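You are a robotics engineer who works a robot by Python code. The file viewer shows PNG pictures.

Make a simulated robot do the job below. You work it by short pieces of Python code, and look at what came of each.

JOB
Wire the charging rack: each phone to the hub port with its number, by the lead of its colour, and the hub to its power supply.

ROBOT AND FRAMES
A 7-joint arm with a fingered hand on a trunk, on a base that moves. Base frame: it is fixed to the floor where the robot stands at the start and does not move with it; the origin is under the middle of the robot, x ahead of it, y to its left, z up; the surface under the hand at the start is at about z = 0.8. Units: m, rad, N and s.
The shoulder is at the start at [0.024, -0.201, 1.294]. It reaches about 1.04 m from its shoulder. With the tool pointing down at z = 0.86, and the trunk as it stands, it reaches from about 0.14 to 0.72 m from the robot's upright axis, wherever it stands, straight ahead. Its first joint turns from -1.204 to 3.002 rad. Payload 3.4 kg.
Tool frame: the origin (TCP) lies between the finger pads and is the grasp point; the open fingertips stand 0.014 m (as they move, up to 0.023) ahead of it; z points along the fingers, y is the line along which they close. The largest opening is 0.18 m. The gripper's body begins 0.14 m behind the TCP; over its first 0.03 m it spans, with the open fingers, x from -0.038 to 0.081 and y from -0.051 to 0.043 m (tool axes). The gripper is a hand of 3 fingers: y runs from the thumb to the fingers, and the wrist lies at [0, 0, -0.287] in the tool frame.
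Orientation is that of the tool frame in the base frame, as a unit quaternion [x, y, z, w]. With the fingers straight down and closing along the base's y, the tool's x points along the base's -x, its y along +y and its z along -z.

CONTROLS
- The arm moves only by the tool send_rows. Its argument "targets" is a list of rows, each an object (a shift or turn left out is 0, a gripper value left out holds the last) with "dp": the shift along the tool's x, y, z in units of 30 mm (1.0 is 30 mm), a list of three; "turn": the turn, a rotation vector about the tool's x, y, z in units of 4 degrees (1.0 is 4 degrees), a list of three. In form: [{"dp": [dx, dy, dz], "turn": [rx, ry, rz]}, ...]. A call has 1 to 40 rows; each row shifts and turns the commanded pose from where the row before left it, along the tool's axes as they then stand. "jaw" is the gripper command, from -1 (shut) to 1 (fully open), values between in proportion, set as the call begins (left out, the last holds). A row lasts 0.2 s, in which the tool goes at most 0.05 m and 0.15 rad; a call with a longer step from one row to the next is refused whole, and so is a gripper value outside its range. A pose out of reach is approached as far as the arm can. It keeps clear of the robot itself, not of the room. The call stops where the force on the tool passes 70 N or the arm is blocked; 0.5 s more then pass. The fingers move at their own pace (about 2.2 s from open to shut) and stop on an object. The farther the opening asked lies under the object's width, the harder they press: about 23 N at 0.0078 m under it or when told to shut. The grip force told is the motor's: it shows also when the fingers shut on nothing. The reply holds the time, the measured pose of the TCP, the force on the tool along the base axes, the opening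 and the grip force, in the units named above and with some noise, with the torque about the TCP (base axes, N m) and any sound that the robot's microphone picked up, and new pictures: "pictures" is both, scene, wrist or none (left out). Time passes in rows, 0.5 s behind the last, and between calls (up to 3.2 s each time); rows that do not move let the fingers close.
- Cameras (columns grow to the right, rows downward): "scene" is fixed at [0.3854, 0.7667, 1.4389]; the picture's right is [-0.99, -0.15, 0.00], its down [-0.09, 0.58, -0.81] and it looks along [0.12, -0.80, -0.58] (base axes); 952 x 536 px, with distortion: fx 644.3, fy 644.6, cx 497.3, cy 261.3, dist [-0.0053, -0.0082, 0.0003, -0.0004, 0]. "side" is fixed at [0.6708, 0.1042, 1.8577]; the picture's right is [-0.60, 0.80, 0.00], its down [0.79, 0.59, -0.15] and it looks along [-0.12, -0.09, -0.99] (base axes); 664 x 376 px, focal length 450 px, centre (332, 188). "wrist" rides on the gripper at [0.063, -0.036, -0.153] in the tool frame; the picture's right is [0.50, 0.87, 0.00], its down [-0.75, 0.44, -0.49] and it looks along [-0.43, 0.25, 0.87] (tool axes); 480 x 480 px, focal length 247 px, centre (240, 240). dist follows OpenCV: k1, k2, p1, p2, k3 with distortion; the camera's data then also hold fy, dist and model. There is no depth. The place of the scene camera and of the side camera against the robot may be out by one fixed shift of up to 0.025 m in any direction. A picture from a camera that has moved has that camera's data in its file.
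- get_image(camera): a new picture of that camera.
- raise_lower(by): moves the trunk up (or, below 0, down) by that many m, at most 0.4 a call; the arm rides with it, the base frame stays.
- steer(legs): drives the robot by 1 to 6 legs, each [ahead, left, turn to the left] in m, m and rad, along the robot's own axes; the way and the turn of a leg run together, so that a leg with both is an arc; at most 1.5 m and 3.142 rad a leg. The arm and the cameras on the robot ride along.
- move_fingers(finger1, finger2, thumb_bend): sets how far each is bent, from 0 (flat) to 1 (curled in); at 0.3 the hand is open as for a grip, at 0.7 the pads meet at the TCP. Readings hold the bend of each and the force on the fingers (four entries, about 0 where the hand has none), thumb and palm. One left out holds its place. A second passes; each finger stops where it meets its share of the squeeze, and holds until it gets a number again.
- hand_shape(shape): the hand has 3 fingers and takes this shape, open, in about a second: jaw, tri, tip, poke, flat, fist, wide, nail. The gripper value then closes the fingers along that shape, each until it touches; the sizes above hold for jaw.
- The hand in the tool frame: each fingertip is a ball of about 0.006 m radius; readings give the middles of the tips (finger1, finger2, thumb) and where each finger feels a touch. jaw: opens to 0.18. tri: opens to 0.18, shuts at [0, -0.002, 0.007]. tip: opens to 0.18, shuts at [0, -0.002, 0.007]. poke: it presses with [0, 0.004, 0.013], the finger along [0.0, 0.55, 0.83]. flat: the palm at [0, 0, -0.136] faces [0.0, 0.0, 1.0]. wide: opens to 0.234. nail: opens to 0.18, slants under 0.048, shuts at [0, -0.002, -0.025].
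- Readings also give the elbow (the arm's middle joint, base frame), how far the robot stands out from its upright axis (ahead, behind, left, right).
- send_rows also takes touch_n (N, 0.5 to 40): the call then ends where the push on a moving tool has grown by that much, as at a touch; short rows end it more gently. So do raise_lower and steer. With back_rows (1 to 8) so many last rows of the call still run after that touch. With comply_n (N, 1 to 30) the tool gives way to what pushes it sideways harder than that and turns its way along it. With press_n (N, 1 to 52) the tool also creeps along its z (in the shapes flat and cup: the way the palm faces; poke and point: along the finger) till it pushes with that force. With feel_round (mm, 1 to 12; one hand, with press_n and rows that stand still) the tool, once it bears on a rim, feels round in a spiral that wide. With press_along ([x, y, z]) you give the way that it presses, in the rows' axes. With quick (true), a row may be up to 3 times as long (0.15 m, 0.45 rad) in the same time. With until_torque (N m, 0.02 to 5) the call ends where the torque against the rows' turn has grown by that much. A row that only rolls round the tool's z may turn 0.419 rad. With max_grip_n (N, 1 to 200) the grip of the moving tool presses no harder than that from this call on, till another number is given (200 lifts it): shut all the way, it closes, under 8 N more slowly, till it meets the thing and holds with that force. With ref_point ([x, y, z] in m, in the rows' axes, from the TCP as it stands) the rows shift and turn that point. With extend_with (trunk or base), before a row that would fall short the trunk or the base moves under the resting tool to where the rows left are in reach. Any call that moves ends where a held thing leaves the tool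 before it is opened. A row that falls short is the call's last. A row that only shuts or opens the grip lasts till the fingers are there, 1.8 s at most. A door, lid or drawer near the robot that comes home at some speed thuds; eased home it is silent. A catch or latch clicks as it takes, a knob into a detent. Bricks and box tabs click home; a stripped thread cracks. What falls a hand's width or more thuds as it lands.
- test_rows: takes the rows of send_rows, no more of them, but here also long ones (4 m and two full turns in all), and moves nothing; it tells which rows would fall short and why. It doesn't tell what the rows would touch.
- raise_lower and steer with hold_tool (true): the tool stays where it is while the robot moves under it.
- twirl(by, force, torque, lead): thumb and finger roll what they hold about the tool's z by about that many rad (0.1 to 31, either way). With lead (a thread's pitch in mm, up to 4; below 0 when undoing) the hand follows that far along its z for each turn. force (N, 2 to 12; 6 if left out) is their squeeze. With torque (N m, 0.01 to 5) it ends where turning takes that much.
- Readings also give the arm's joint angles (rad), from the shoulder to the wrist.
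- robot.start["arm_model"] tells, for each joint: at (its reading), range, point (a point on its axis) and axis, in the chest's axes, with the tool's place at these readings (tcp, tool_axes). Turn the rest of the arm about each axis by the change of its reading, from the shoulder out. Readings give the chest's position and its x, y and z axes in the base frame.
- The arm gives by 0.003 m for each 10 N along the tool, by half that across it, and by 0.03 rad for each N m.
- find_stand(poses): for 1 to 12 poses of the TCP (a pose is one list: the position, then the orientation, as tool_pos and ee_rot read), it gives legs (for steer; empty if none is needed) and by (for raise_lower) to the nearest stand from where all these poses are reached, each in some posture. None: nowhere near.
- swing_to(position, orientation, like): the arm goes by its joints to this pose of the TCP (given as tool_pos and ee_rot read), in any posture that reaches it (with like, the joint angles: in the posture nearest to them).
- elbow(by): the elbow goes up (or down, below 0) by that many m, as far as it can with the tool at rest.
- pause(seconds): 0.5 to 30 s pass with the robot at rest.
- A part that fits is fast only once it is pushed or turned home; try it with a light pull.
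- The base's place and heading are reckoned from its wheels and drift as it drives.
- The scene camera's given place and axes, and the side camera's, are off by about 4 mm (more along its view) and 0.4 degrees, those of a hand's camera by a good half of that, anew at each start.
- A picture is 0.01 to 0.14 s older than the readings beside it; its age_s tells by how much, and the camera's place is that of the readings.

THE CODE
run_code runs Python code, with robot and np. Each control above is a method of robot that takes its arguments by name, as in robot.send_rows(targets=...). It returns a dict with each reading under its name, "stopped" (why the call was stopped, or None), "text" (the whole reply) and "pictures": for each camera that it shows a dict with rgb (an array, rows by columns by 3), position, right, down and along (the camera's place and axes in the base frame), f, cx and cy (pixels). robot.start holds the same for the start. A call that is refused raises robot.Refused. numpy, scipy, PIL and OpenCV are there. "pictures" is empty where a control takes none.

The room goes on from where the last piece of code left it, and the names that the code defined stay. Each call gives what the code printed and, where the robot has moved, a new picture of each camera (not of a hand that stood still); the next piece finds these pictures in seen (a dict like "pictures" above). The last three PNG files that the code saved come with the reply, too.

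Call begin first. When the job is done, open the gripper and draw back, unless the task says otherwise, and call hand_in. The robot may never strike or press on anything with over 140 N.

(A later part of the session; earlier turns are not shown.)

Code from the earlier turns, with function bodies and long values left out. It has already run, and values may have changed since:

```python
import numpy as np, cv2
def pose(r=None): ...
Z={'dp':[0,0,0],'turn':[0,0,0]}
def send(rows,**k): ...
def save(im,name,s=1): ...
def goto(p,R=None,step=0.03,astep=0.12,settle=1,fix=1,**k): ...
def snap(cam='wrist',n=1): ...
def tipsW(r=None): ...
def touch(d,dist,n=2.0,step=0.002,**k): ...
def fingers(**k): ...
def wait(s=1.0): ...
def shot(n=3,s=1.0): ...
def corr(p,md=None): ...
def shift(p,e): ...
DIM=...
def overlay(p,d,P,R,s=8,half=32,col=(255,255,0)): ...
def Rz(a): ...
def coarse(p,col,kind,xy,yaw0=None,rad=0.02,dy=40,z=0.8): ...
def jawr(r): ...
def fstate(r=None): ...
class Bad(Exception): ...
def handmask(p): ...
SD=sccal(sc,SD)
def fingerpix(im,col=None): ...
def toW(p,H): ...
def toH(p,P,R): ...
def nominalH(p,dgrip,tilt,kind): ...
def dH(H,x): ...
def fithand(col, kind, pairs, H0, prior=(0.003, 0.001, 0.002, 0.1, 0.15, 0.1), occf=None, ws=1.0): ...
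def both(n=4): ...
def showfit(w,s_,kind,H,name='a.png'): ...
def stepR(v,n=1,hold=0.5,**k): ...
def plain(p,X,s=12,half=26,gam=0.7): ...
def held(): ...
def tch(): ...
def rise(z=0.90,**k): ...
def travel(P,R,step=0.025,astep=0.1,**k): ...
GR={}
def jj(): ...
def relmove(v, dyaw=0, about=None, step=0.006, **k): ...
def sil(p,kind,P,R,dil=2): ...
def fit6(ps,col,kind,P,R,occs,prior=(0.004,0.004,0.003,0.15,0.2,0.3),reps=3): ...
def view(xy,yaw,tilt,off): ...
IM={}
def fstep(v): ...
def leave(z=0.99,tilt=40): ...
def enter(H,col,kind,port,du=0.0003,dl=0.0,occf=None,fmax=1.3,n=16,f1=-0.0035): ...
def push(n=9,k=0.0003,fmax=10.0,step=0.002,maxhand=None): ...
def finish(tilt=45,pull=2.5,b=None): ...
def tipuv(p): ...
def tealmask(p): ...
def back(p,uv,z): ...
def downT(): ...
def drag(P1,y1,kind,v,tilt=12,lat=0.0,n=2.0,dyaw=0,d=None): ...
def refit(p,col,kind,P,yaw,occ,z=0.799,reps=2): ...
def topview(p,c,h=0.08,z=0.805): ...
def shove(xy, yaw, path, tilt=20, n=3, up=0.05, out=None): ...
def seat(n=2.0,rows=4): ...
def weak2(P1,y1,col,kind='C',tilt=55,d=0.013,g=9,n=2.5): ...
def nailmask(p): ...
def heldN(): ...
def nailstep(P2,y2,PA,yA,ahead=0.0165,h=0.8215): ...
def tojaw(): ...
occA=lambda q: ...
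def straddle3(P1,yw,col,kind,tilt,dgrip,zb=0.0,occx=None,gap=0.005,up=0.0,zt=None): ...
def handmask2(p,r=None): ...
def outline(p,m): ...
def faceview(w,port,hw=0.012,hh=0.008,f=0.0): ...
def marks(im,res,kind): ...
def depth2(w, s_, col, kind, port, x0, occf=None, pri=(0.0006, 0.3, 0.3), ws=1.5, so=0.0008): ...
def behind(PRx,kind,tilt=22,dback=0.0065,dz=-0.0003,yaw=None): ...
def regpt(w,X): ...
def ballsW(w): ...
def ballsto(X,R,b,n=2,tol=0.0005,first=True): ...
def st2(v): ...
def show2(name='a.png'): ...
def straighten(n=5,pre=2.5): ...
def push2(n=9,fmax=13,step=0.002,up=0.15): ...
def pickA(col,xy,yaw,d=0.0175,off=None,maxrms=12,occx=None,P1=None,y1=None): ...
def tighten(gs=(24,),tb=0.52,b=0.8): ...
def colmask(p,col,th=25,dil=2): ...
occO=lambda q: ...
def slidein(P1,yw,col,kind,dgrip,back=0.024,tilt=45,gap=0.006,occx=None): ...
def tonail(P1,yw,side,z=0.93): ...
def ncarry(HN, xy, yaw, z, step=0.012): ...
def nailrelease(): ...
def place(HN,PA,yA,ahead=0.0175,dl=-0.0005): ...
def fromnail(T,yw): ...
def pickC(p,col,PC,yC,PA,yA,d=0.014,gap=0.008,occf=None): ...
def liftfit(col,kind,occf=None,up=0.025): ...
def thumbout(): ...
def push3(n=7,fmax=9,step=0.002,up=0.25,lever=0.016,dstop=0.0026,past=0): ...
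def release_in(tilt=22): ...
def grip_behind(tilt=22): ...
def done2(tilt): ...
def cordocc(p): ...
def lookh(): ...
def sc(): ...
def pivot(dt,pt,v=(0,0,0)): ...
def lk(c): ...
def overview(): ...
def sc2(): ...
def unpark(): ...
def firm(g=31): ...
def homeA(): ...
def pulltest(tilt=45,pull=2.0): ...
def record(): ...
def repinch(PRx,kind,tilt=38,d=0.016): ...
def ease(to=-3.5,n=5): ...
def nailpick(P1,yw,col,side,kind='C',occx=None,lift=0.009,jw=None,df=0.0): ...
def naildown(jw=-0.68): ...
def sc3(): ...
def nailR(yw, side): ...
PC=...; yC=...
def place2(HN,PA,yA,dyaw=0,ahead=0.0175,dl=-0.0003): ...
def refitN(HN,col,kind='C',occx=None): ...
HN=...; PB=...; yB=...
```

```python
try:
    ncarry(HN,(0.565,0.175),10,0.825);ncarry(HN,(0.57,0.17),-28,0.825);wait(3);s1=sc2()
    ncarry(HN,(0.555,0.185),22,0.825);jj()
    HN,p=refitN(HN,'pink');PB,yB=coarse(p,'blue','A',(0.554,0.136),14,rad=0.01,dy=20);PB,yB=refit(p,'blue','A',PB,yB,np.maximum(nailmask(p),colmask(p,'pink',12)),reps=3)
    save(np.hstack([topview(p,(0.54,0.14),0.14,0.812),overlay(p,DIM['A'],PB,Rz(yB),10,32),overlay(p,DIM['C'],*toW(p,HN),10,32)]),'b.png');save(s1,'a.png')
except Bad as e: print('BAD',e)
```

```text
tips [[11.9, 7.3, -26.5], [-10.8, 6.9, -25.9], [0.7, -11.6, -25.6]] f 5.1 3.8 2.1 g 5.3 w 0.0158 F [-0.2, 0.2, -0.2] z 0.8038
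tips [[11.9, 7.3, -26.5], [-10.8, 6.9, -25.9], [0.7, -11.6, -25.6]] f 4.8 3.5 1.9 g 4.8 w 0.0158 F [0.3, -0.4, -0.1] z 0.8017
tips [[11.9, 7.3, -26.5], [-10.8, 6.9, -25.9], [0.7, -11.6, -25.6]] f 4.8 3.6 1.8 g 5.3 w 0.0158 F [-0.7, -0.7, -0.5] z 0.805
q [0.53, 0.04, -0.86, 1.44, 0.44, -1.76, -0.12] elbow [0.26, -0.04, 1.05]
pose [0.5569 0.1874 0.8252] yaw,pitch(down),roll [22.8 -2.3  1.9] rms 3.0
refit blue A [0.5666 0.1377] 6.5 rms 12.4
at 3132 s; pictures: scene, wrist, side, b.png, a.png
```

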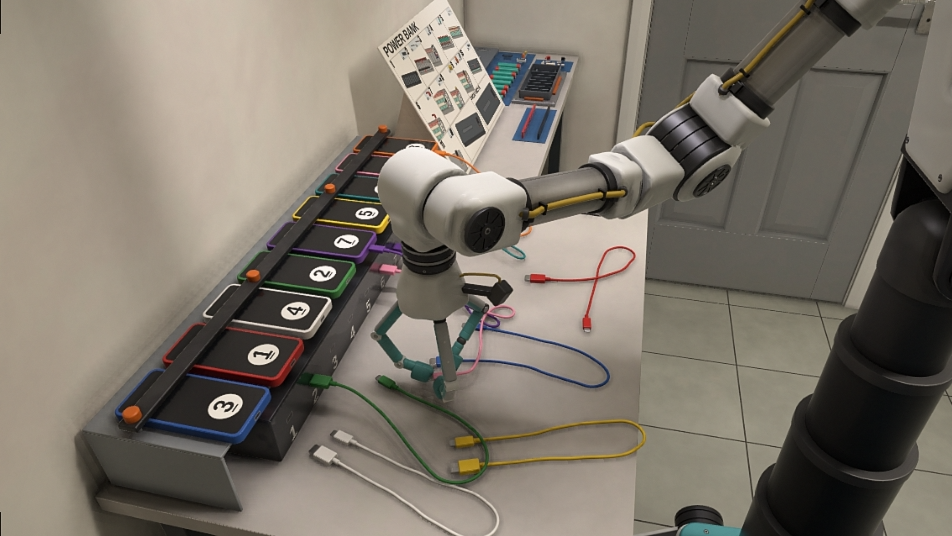

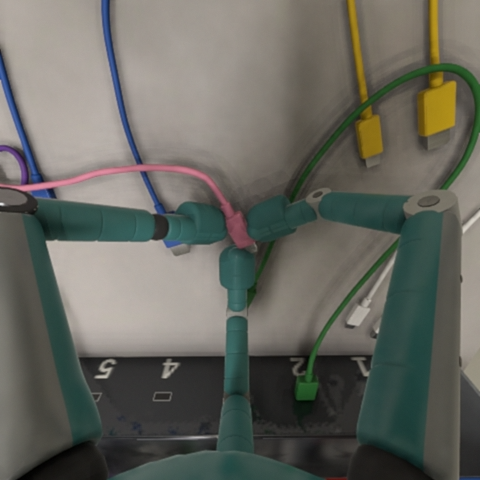

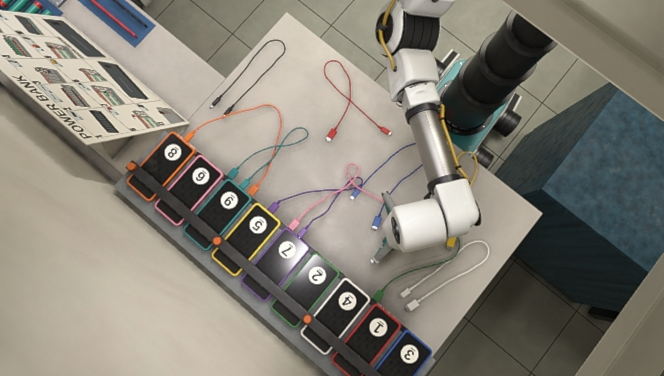

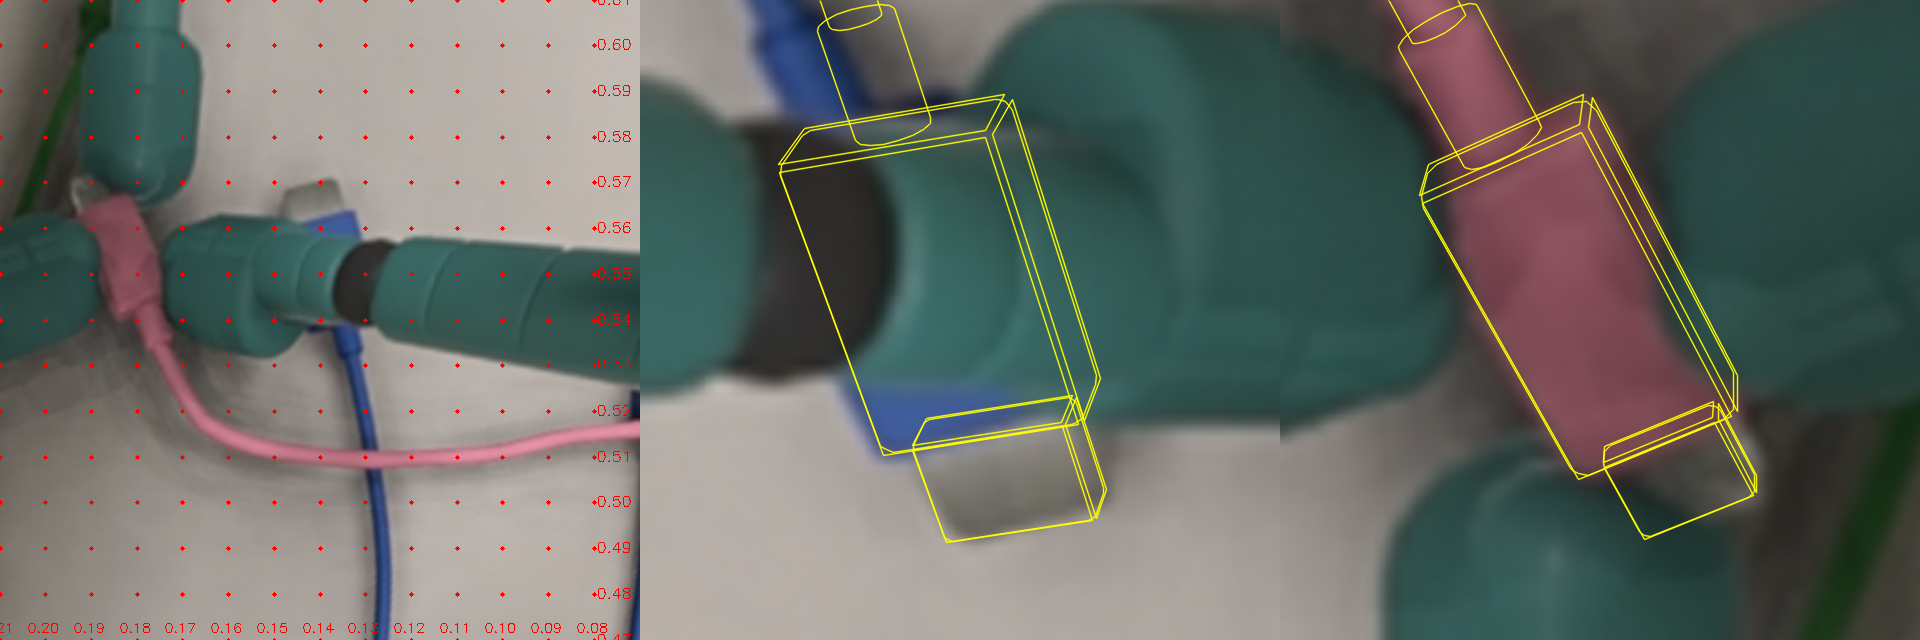

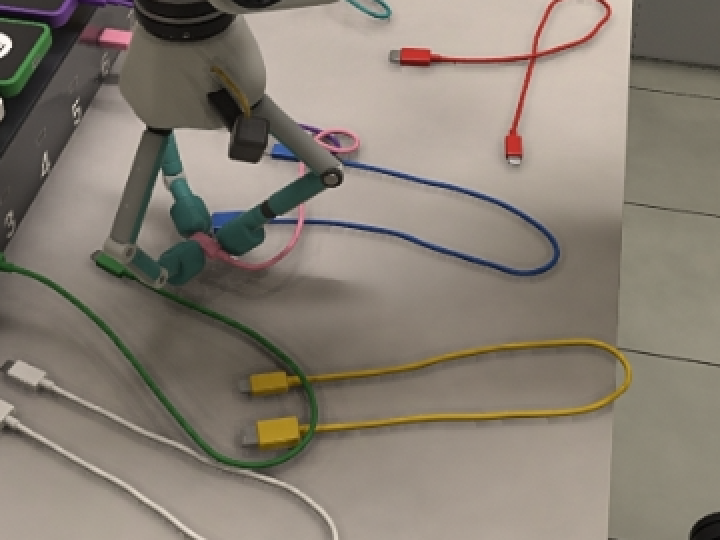

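```python
try:
    ncarry(HN,(0.53,0.165),18,0.828)
    p=corr(shot(3,0.6));PB,yB=refit(p,'blue','A',np.array([0.5663,0.1385,0.8025]),np.radians(12.5),np.maximum(nailmask(p),colmask(p,'pink',12)),reps=3)
    ov=overlay(p,DIM['A'],PB,Rz(yB),10,32)
    if abs(np.degrees(yB)-12.5)>5 or np.linalg.norm(PB[:2]-[0.5663,0.1385])>0.003: save(ov,'b.png');raise Bad('check')
    ncarry(HN,(0.57,0.15),18,0.824)
    T=place2(HN,PB,yB,dyaw=4);save(np.hstack([ov,IM['pl']]),'b.png')
    nailrelease();p=fromnail(T,yB)
except Bad as e: print('BAD',e)
```

```text
tips [[11.9, 7.3, -26.5], [-10.8, 6.9, -25.9], [0.7, -11.6, -25.6]] f 4.8 3.6 1.8 g 4.8 w 0.0158 F [0.1, -0.3, -0.4] z 0.8076
refit blue A [0.5661 0.1366] 14.6 rms 6.9
tips [[11.9, 7.3, -26.5], [-10.8, 6.9, -25.9], [0.7, -11.6, -25.6]] f 4.8 3.5 1.7 g 4.6 w 0.0158 F [0.3, 0.5, 0.5] z 0.8029
tips [[11.9, 7.3, -26.5], [-10.8, 6.9, -25.9], [0.7, -11.6, -25.6]] f 4.9 3.6 1.8 g 4.7 w 0.0158 F [-0.1, -0.9, 0.0] z 0.7963
off [ 0.8 -0.6  0. ]
on step True [0.8157 0.8152 0.815 ]
tips [[12.3, 8.5, -26.2], [-10.6, 6.7, -25.9], [0.7, -11.6, -25.6]] f 5.0 4.1 2.1 g 4.9 w 0.0155 F [-0.1, -0.4, 0.1] z 0.7894
tips [[15.6, 9.3, -24.2], [-15.0, 9.3, -24.2], [0.4, -18.4, -25.3]] f 0.0 0.1 0.0 g 0.0 w 0.0252 F [0.0, 0.04, 0.38] z 0.7892
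at 3160 s; pictures: scene, wrist, side, b.png, a.png
```

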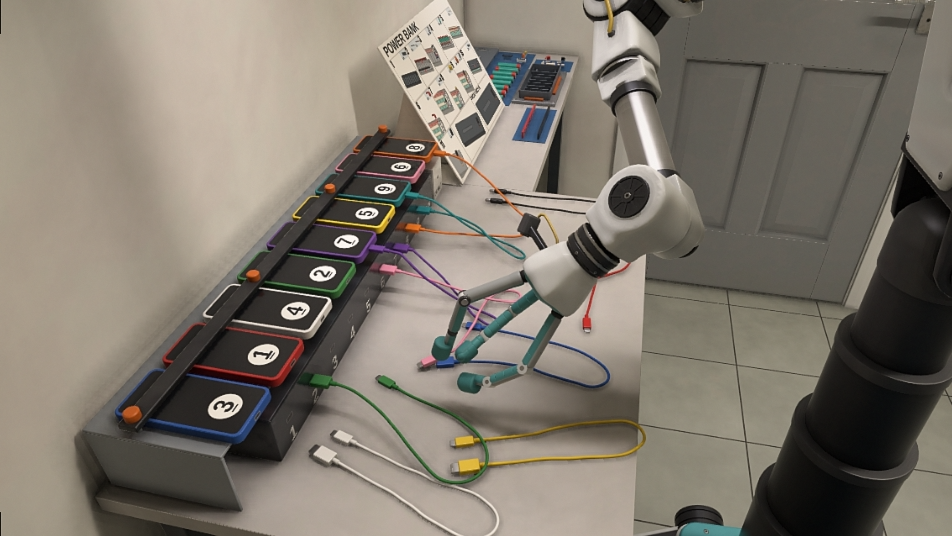

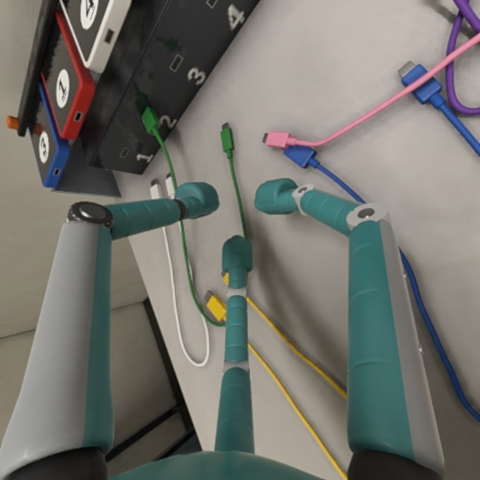

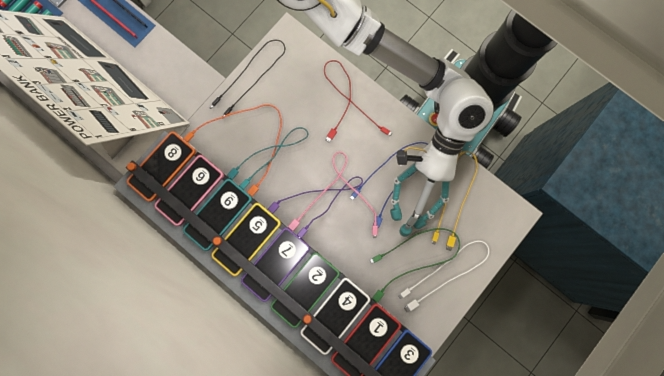

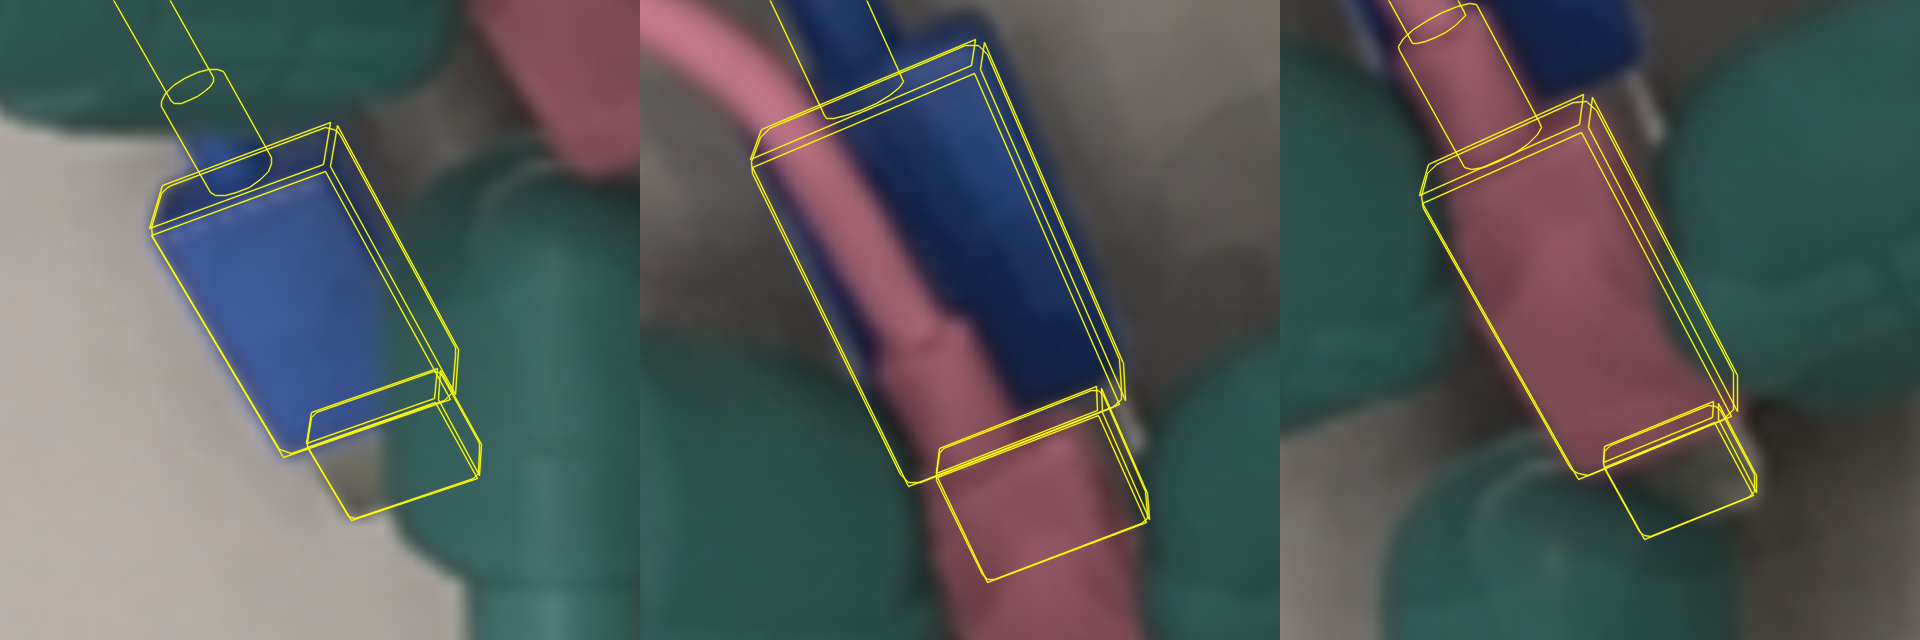

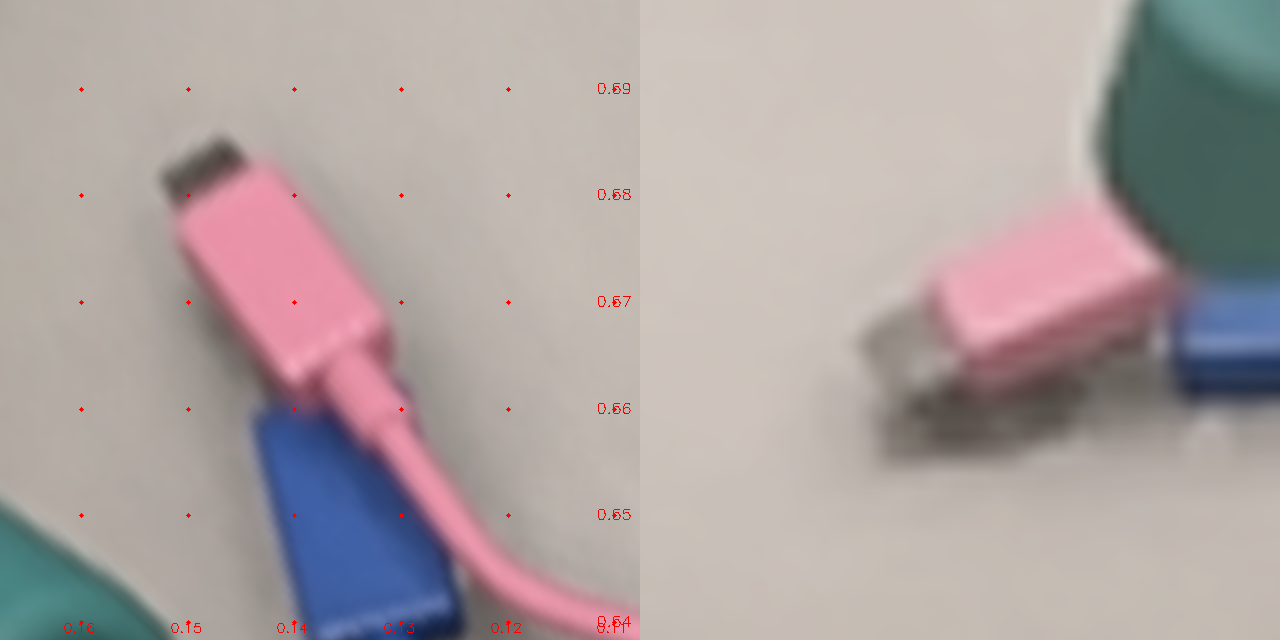

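```python
try:
    p=view((0.574,0.142),33,45,(-0.05,0.055,0.06))
    PC,yC,PB,yB=pickC(p,'blue',None,None,None,None) if False else (None,None,PB,yB)
    PC=np.array([0.580,0.1465,0.809]);yC=np.radians(35)
    PB,yB=refit(p,'blue','A',np.array([0.5645,0.137,0.8025]),np.radians(12),np.maximum(handmask(p),np.maximum(sil(p,'C',PC,Rz(yC),2),colmask(p,'pink',12))))
    PC,yC=refit(p,'pink','C',PC,yC,handmask(p),z=0.806,reps=3)
    save(np.hstack([overlay(p,DIM['A'],PB,Rz(yB),10,32),overlay(p,DIM['C'],PC,Rz(yC),10,32)]),'b.png')
    def pickC2(col,PC,yC,d=0.014,gap=0.008,occx=None):
        straddle3(PC,yC,col,'C',45,d,zb=0.0068,occx=occx,up=0.001,gap=gap)
        q=corr(shot(2,0.5));ims=[IM['re'],overlay(q,DIM['C'],PC,Rz(yC),8,40)]
        send([Z],max_grip_n=10);fingers(thumb_bend=0.55);fingers(finger1=0.78,finger2=0.78);fingers(thumb_bend=0.53);fstate();tch()
        q=corr(shot(2,0.5));ims.append(plain(q,PC-Rz(yC).apply([0.008,0,0]),8,40));save(np.hstack(ims),'a.png')
        GR.update(col=col,kind='C',tilt=45,d=d-0.002,strong=True)
    pickC2('pink',PC,yC,d=0.012)
except Bad as e: print('BAD',e)
jj()
```

```text
refit blue A [0.5648 0.1375] 13.9 rms 4.0
refit pink C [0.5817 0.1464] 34.0 rms 7.2
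refit pink C [0.5825 0.1479] 32.2 rms 6.5
recheck [ 1.1 -1.4  0. ] -1.8
down True [0.8083 0.8074 0.8261]
tips [[10.8, 5.5, 6.1], [-9.1, 1.5, 4.5], [0.5, -45.0, 7.5]] f 4.6 4.7 0.1 g 4.9 w 0.0364 F [0.02, -0.28, 0.12] z 0.8189
   touch [[7.0, 4.3, 6.1], [-5.0, 1.9, 4.8]] below centre [-0.8  0.5] tip z [0.8108 0.8146]
q [1.09, 0.68, -2.13, 1.79, -0.24, -0.67, -1.42] elbow [0.32, -0.26, 1.22]
at 3176 s; pictures: scene, wrist, side, b.png, a.png
```

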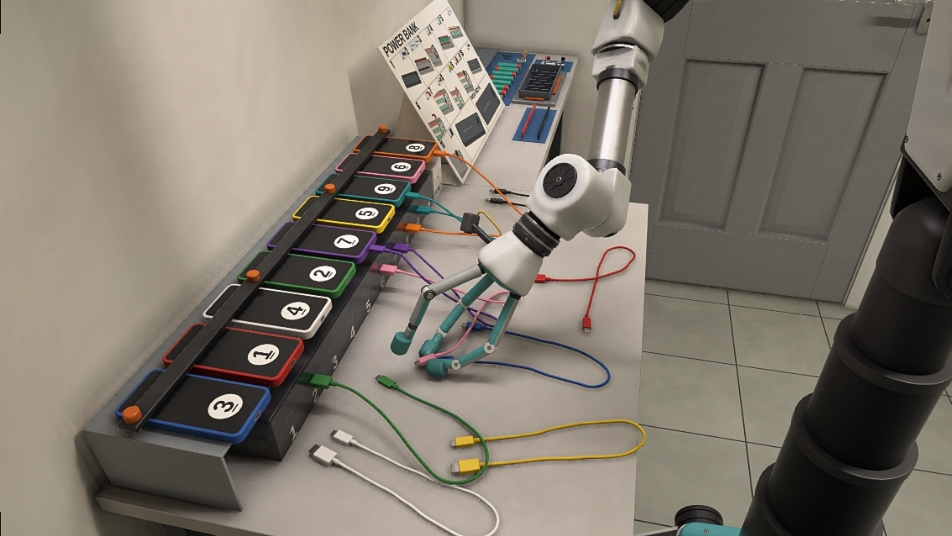

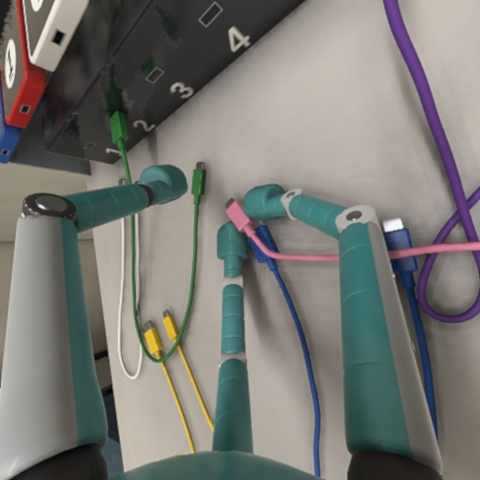

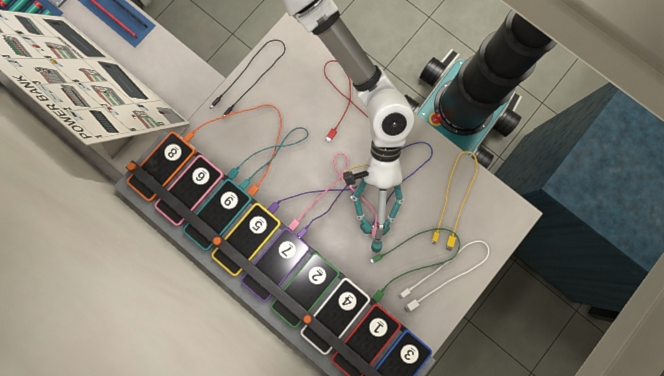

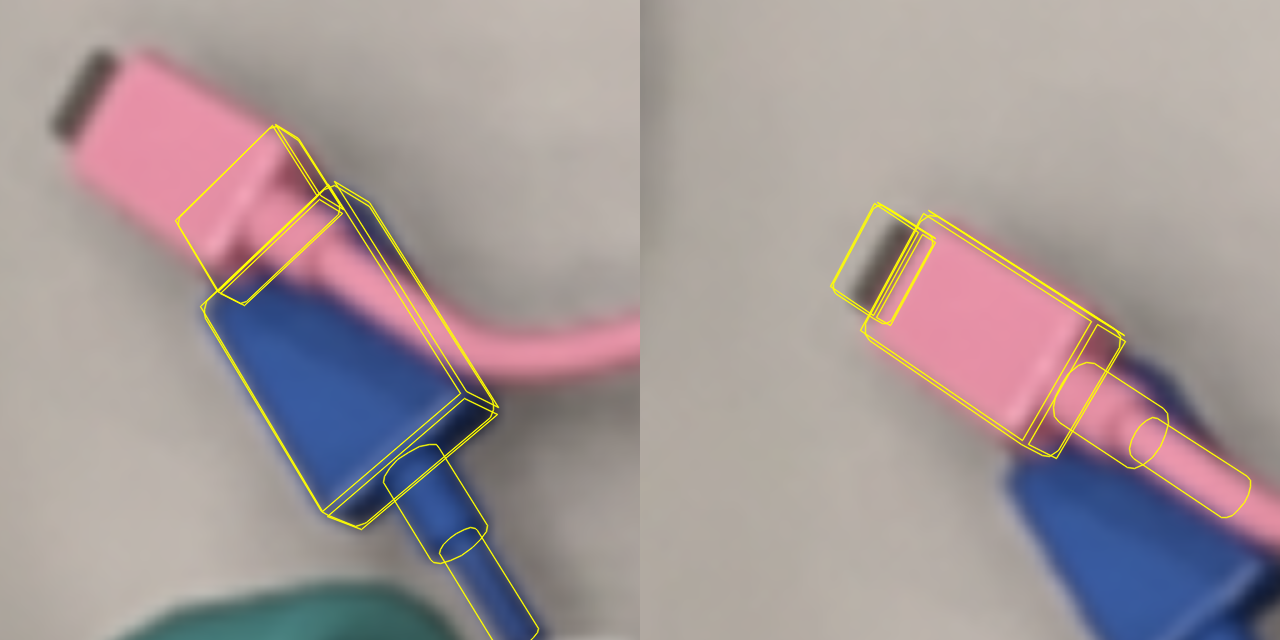

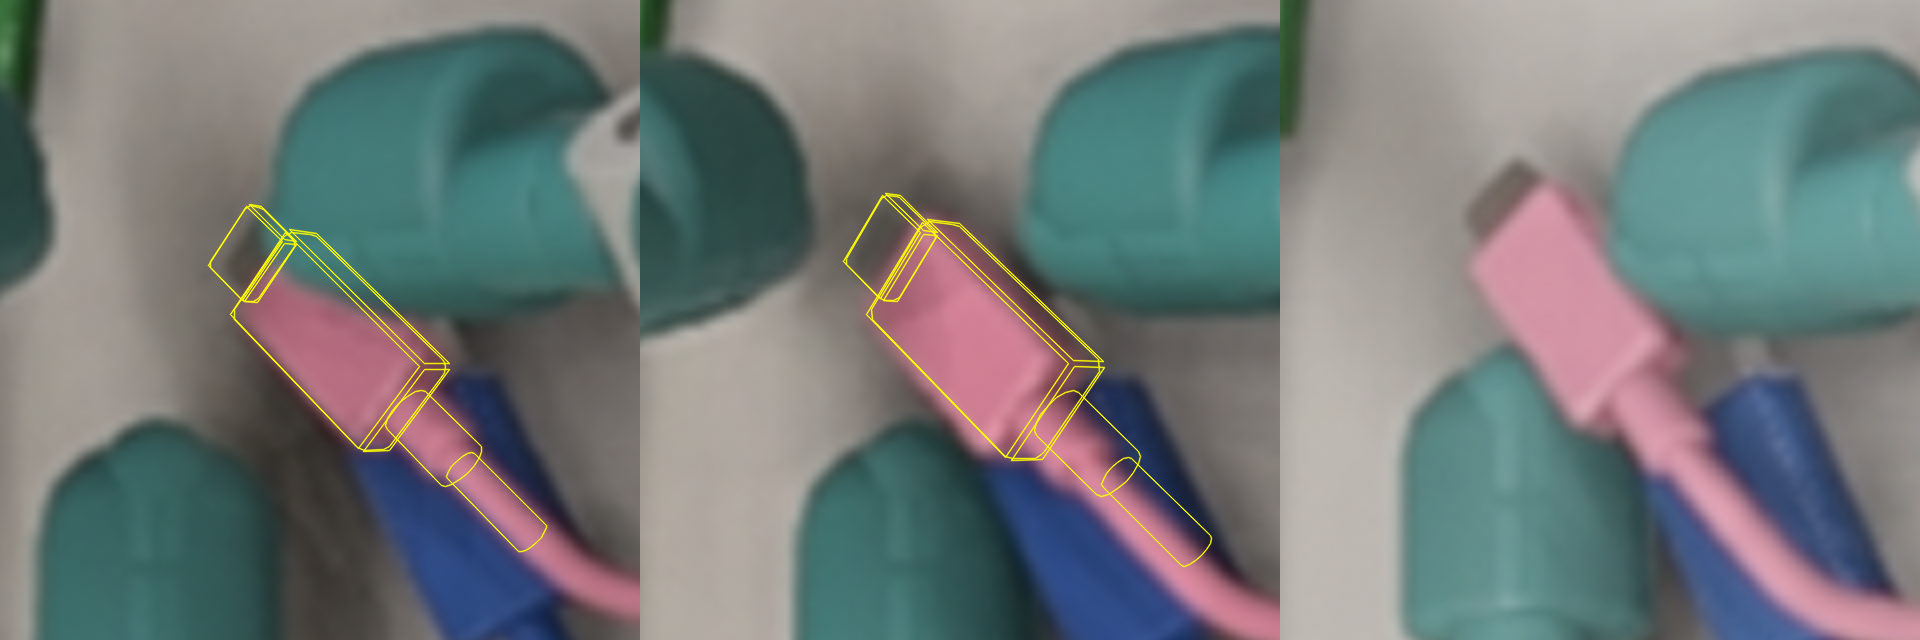

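```python
try:
    tighten();tch();relmove(np.array([0,0,0.03]),step=0.005);held()
    w,s_=both();H0=dH(nominalH(w,GR['d'],45,'C'),np.array([0.003,0.001,0.004,0.15,0.2,-0.15]))
    H=fithand('pink','C',[(w,s_)],H0,prior=(0.003,0.002,0.003,0.25,0.25,0.25));H=fithand('pink','C',[(w,s_)],H,prior=(0.003,0.002,0.003,0.25,0.25,0.25));showfit(w,s_,'C',H)
    P_,R_=toW(w,H);print(P_.round(4),np.degrees(R_.as_euler('ZYX')).round(1),(R_.inv().apply(tipsW()[:2]-P_)*1000).round(1))
except Bad as e: print('BAD',e)
```

```text
tips [[9.5, 8.4, 5.9], [-1.9, -8.3, 0.6], [-0.7, -51.9, 7.1]] f 4.5 4.9 0.0 g 4.5 w 0.0464 F [0.28, 0.08, -0.15] z 0.819
   touch [[nan, nan, nan], [nan, nan, nan]] below centre [nan nan] tip z [0.8184 0.8306]
BAD plug lost
at 3182 s; pictures: scene, wrist, side
```

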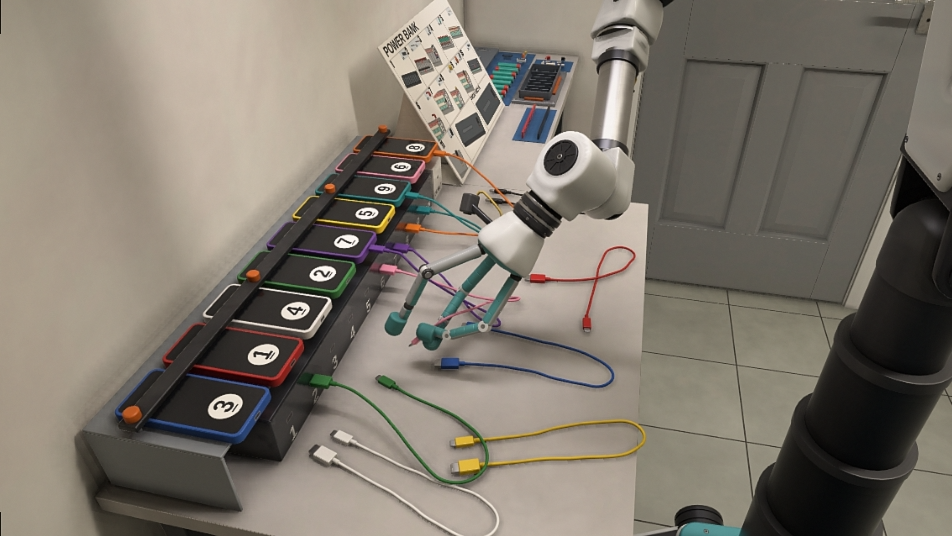

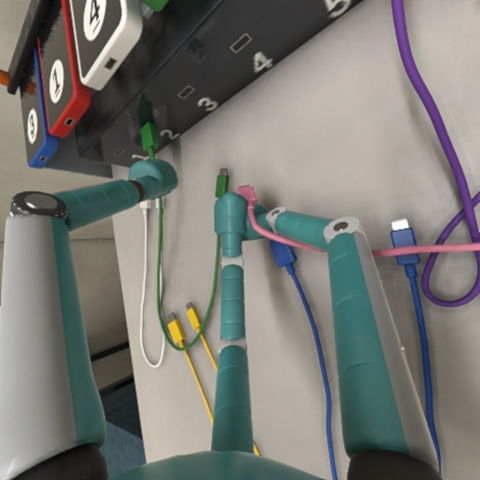

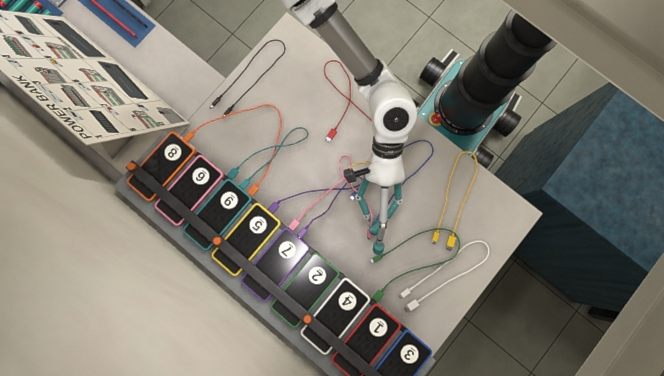

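```python
print(tipsW().round(3))
relmove(np.array([-0.04,0.038,-0.008]),step=0.005)
r=touch([0,0,-1],0.035,n=1.2,step=0.0015);print(r['stopped'],tipsW().round(3))
ims=[];c=tipsW()[:2].mean(0);lk(c)
stepR([0,0,0.005],hold=0);send([Z],max_grip_n=10);fingers(finger1=0.70,finger2=0.70);fstate();lk(c)
stepR([0,0,0.005],hold=0);fingers(finger1=0.64,finger2=0.64);fstate();lk(c)
save(np.hstack(ims),'a.png')
```

```text
[[0.567 0.143 0.849]
 [0.583 0.131 0.861]
 [0.606 0.164 0.881]]
None [[0.526 0.182 0.807]
 [0.544 0.159 0.825]
 [0.565 0.2   0.838]]
tips [[2.1, 4.3, 5.7], [6.7, -6.3, -3.3], [-0.7, -51.9, 7.1]] f 7.7 0.0 0.0 g 4.1 w 0.0407 F [-0.45, -0.06, 1.08] z 0.813
tips [[13.2, 7.8, 6.1], [-15.4, 8.4, 6.0], [-0.7, -51.9, 7.1]] f 4.4 4.1 0.0 g 4.4 w 0.0466 F [0.94, 0.06, 5.0] z 0.8167
at 3197 s; pictures: scene, wrist, side, a.png
```

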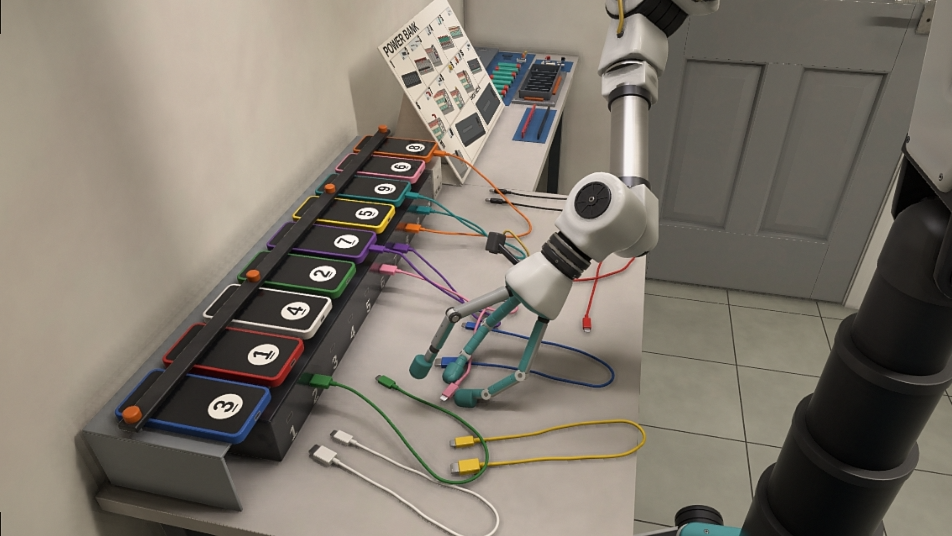

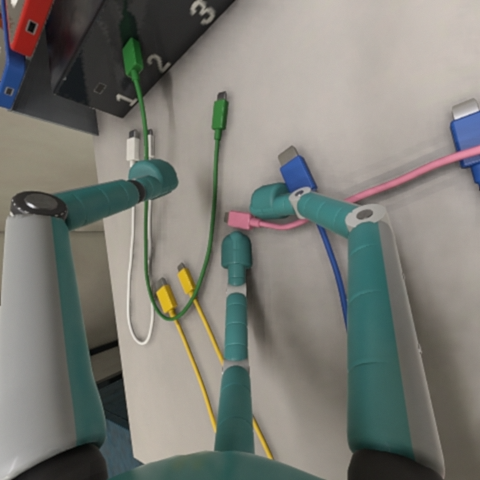

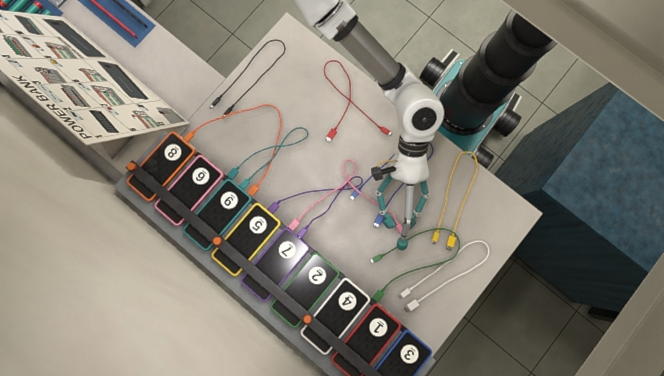

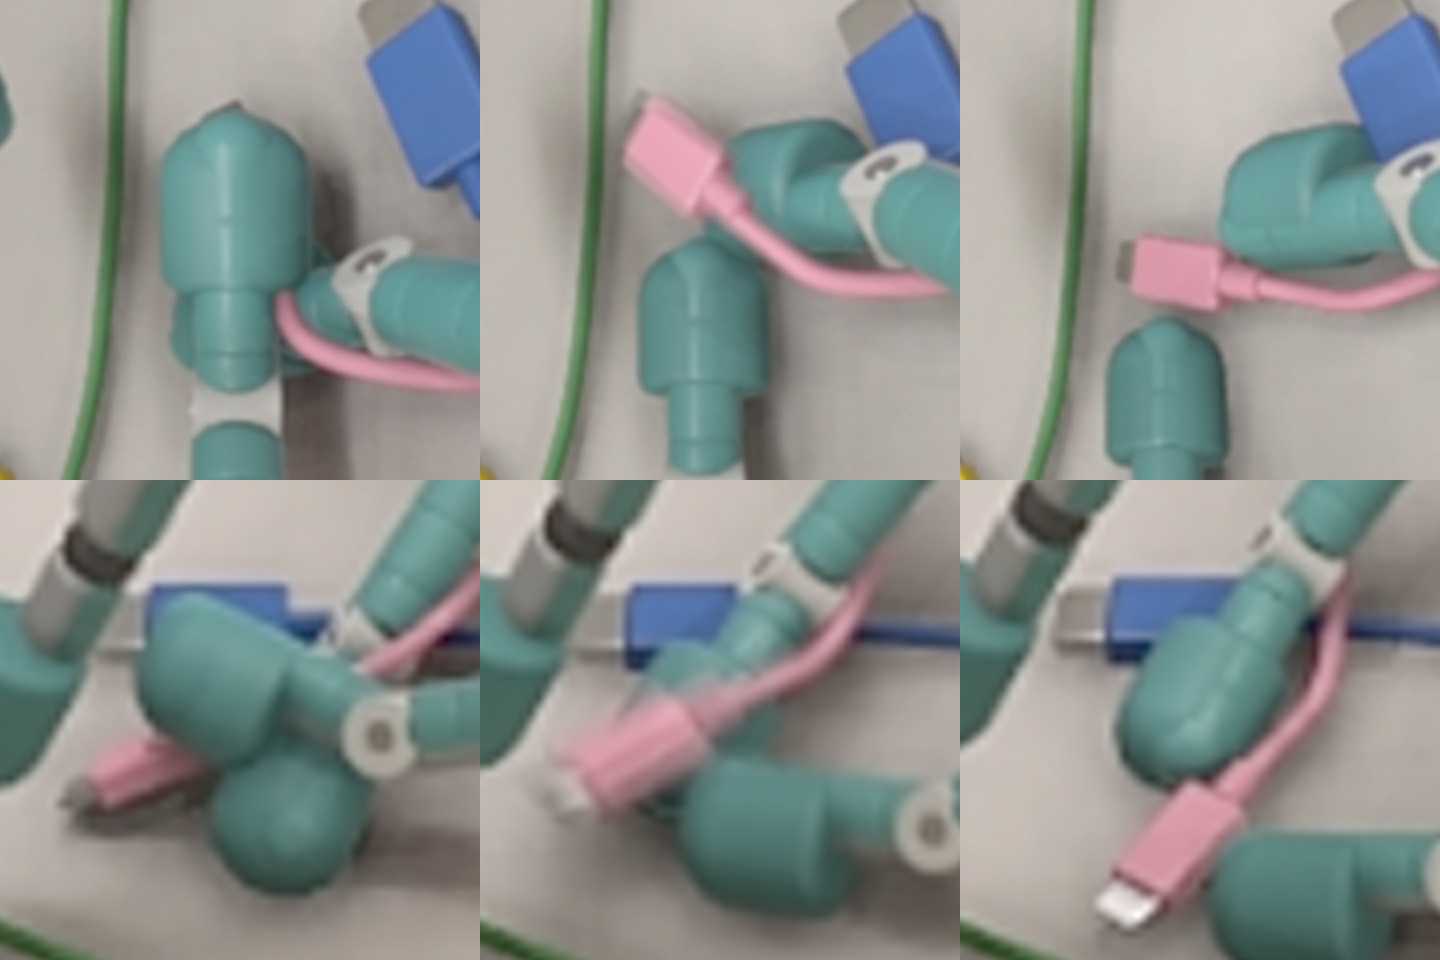

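```python
P,R=pose();goto(P+[0,0,0.012],R,fix=0,step=0.004);P,R=pose();goto(P+[0,0,0.035],R,fix=0,step=0.008);send([Z]*10,jaw=jawr(0.021),max_grip_n=30)
p=view((0.535,0.175),45,45,(-0.05,0.05,0.06));s_=shift(snap('scene',5),SD);jj()
PC,yC=coarse(p,'pink','C',(0.54,0.18),65,rad=0.015,dy=30);print(PC,np.degrees(yC))
P3,R3=fit6([p,s_],'pink','C',PC,Rz(yC),[handmask(p),fingerpix(s_['rgb'])],prior=(0.004,0.004,0.004,0.3,0.3,0.3))
save(np.hstack([topview(p,(0.535,0.16),0.1),overlay(p,DIM['C'],P3,R3,10,32),overlay(s_,DIM['C'],P3,R3,16,20)]),'a.png')
```

```text
STOPPED: stopped in row 4: the held thing left the tool; the commanded pose is now the measured one
q [1.11, 0.75, -2.22, 2.07, -0.3, -0.75, -1.56] elbow [0.3, -0.29, 1.23]
[0.5401 0.1937 0.8028] 63.0
pose [0.5397 0.1937 0.8029] yaw,pitch(down),roll [63.8  3.7  3.9] rms 4.3
at 3205 s; pictures: scene, wrist, side, a.png
```

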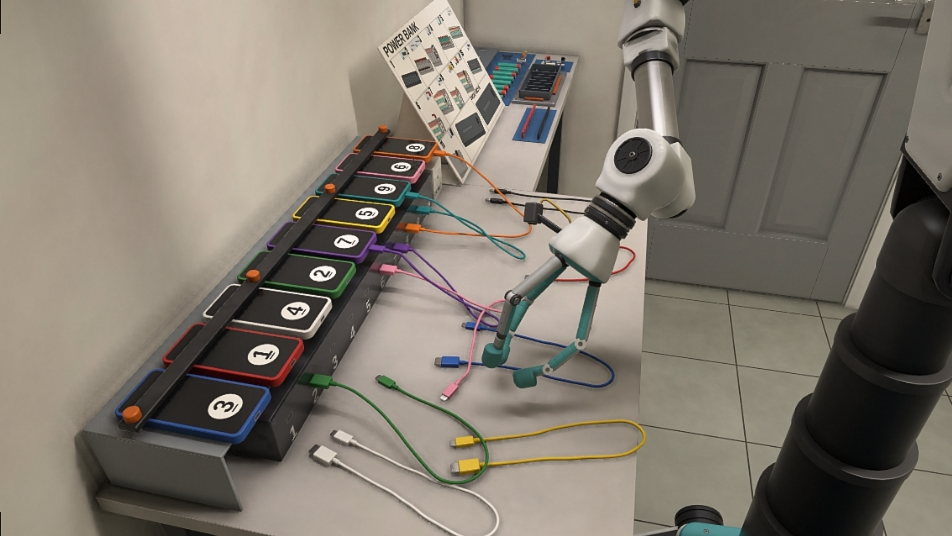

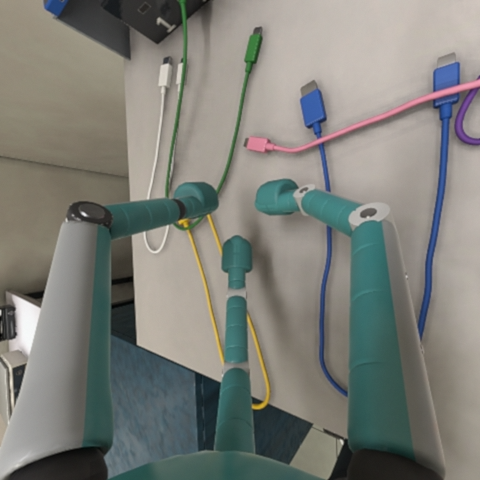

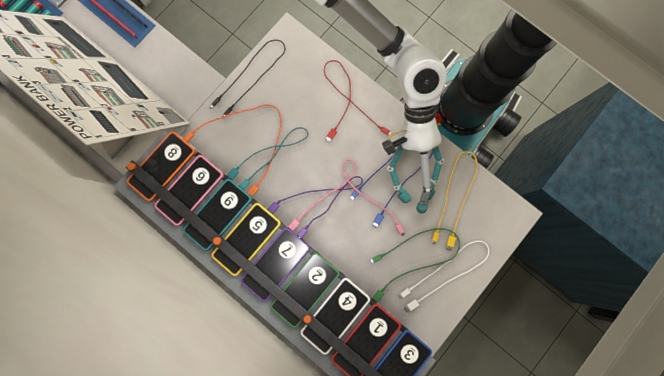

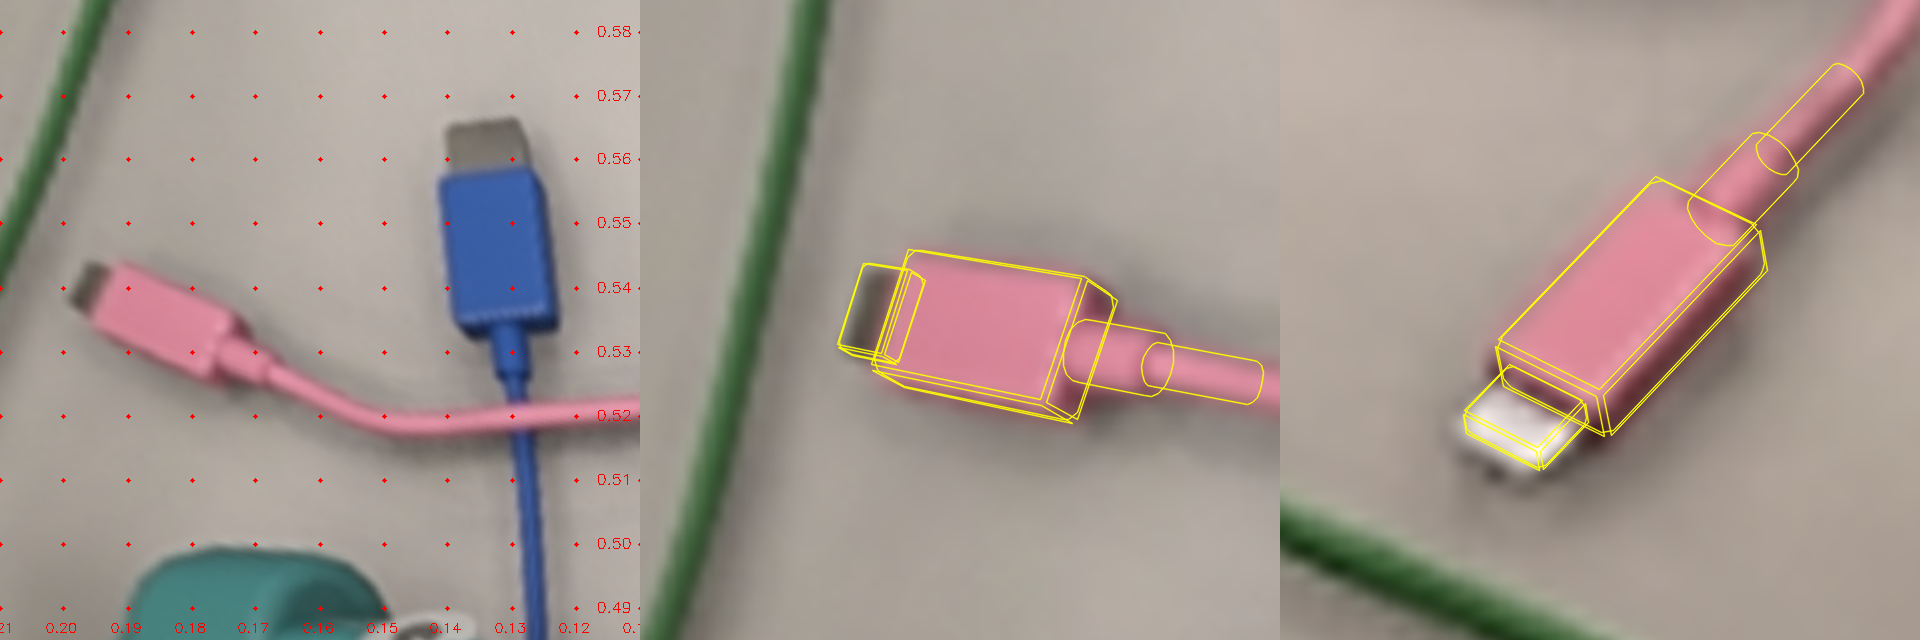

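```python
try:
    PB,yB=coarse(p,'blue','A',(0.546,0.133),7,rad=0.01,dy=16);PB,yB=refit(p,'blue','A',PB,yB,np.maximum(handmask(p),colmask(p,'pink',12)),reps=3)
    PC=np.array([0.5397,0.1937,0.8018]);yC=np.radians(63.8)
    tonail(PC,yC,1,z=0.90)
    HN=nailpick(PC,yC,'pink',1)
    ncarry(HN,(0.55,0.185),40,0.825);ncarry(HN,(0.575,0.16),-10,0.826);ncarry(HN,(0.575,0.15),-45,0.826);wait(2)
    ncarry(HN,(0.54,0.175),10,0.826);jj()
    HN,p=refitN(HN,'pink');PB,yB=refit(p,'blue','A',PB,yB,np.maximum(nailmask(p),colmask(p,'pink',12)),reps=3)
    save(np.hstack([topview(p,(0.54,0.14),0.14,0.812),overlay(p,DIM['A'],PB,Rz(yB),10,32),overlay(p,DIM['C'],*toW(p,HN),10,32)]),'b.png')
except Bad as e: print('BAD',e)
```

```text
refit blue A [0.558 0.134] 6.4 rms 3.7
q [1.59, 0.26, -2.1, 1.82, 1.45, -1.06, -2.14] elbow [0.42, -0.11, 1.37]
refit pink C [0.5381 0.1948] 61.5 rms 5.5
recheck [-1.9  3.5  0. ]
down True [0.8071 0.8075 0.8073]
tips [[15.0, 8.6, -24.8], [-13.4, 8.2, -25.2], [0.5, -17.7, -25.0]] f 0.1 0.0 3.7 g 0.1 w 0.0217 F [0.53, -0.18, 3.26] z 0.782
tips [[11.2, 4.8, -25.9], [-12.1, 7.1, -26.1], [-0.3, -11.7, -25.8]] f 4.6 7.9 3.5 g 5.0 w 0.0142 F [0.42, -0.5, 4.2] z 0.78
tips [[10.4, 6.0, -25.8], [-12.1, 7.1, -26.1], [0.0, -11.8, -24.7]] f 2.9 3.9 1.5 g 4.1 w 0.0137 F [0.34, 0.02, -0.31] z 0.7869
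[[0.0067, 0.0051, -0.0247], [-0.0089, 0.0038, -0.0235], [-0.0041, -0.0094, -0.0255]]
pose [0.5379 0.1972 0.8088] yaw,pitch(down),roll [67.8 -0.5 -0.2] rms 5.0
tips [[10.4, 6.0, -25.8], [-12.1, 7.1, -26.1], [0.0, -11.8, -24.7]] f 3.3 4.0 1.3 g 4.0 w 0.0137 F [0.1, 0.9, -0.4] z 0.8041
tips [[10.4, 6.0, -25.8], [-12.1, 7.1, -26.1], [0.0, -11.8, -24.7]] f 3.2 3.8 1.3 g 3.0 w 0.0136 F [0.9, 0.0, -0.2] z 0.8029
tips [[10.4, 6.0, -25.8], [-10.4, 6.8, -25.1], [0.4, -12.0, -25.8]] f 3.2 3.8 1.3 g 3.2 w 0.0136 F [-0.2, 0.1, 0.2] z 0.8037
tips [[10.4, 6.0, -25.8], [-10.4, 6.8, -25.1], [0.5, -12.0, -25.3]] f 2.9 3.8 1.4 g 3.8 w 0.013 F [-0.3, 0.1, -0.3] z 0.8024
q [1.37, 0.28, -2.09, 1.66, 1.29, -1.03, -1.21] elbow [0.41, -0.12, 1.28]
pose [0.5419 0.176  0.8257] yaw,pitch(down),roll [12.4 -1.9  0.9] rms 7.5
refit blue A [0.5588 0.1353] 5.6 rms 3.6
at 3244 s; pictures: scene, wrist, side, a.png, b.png
```

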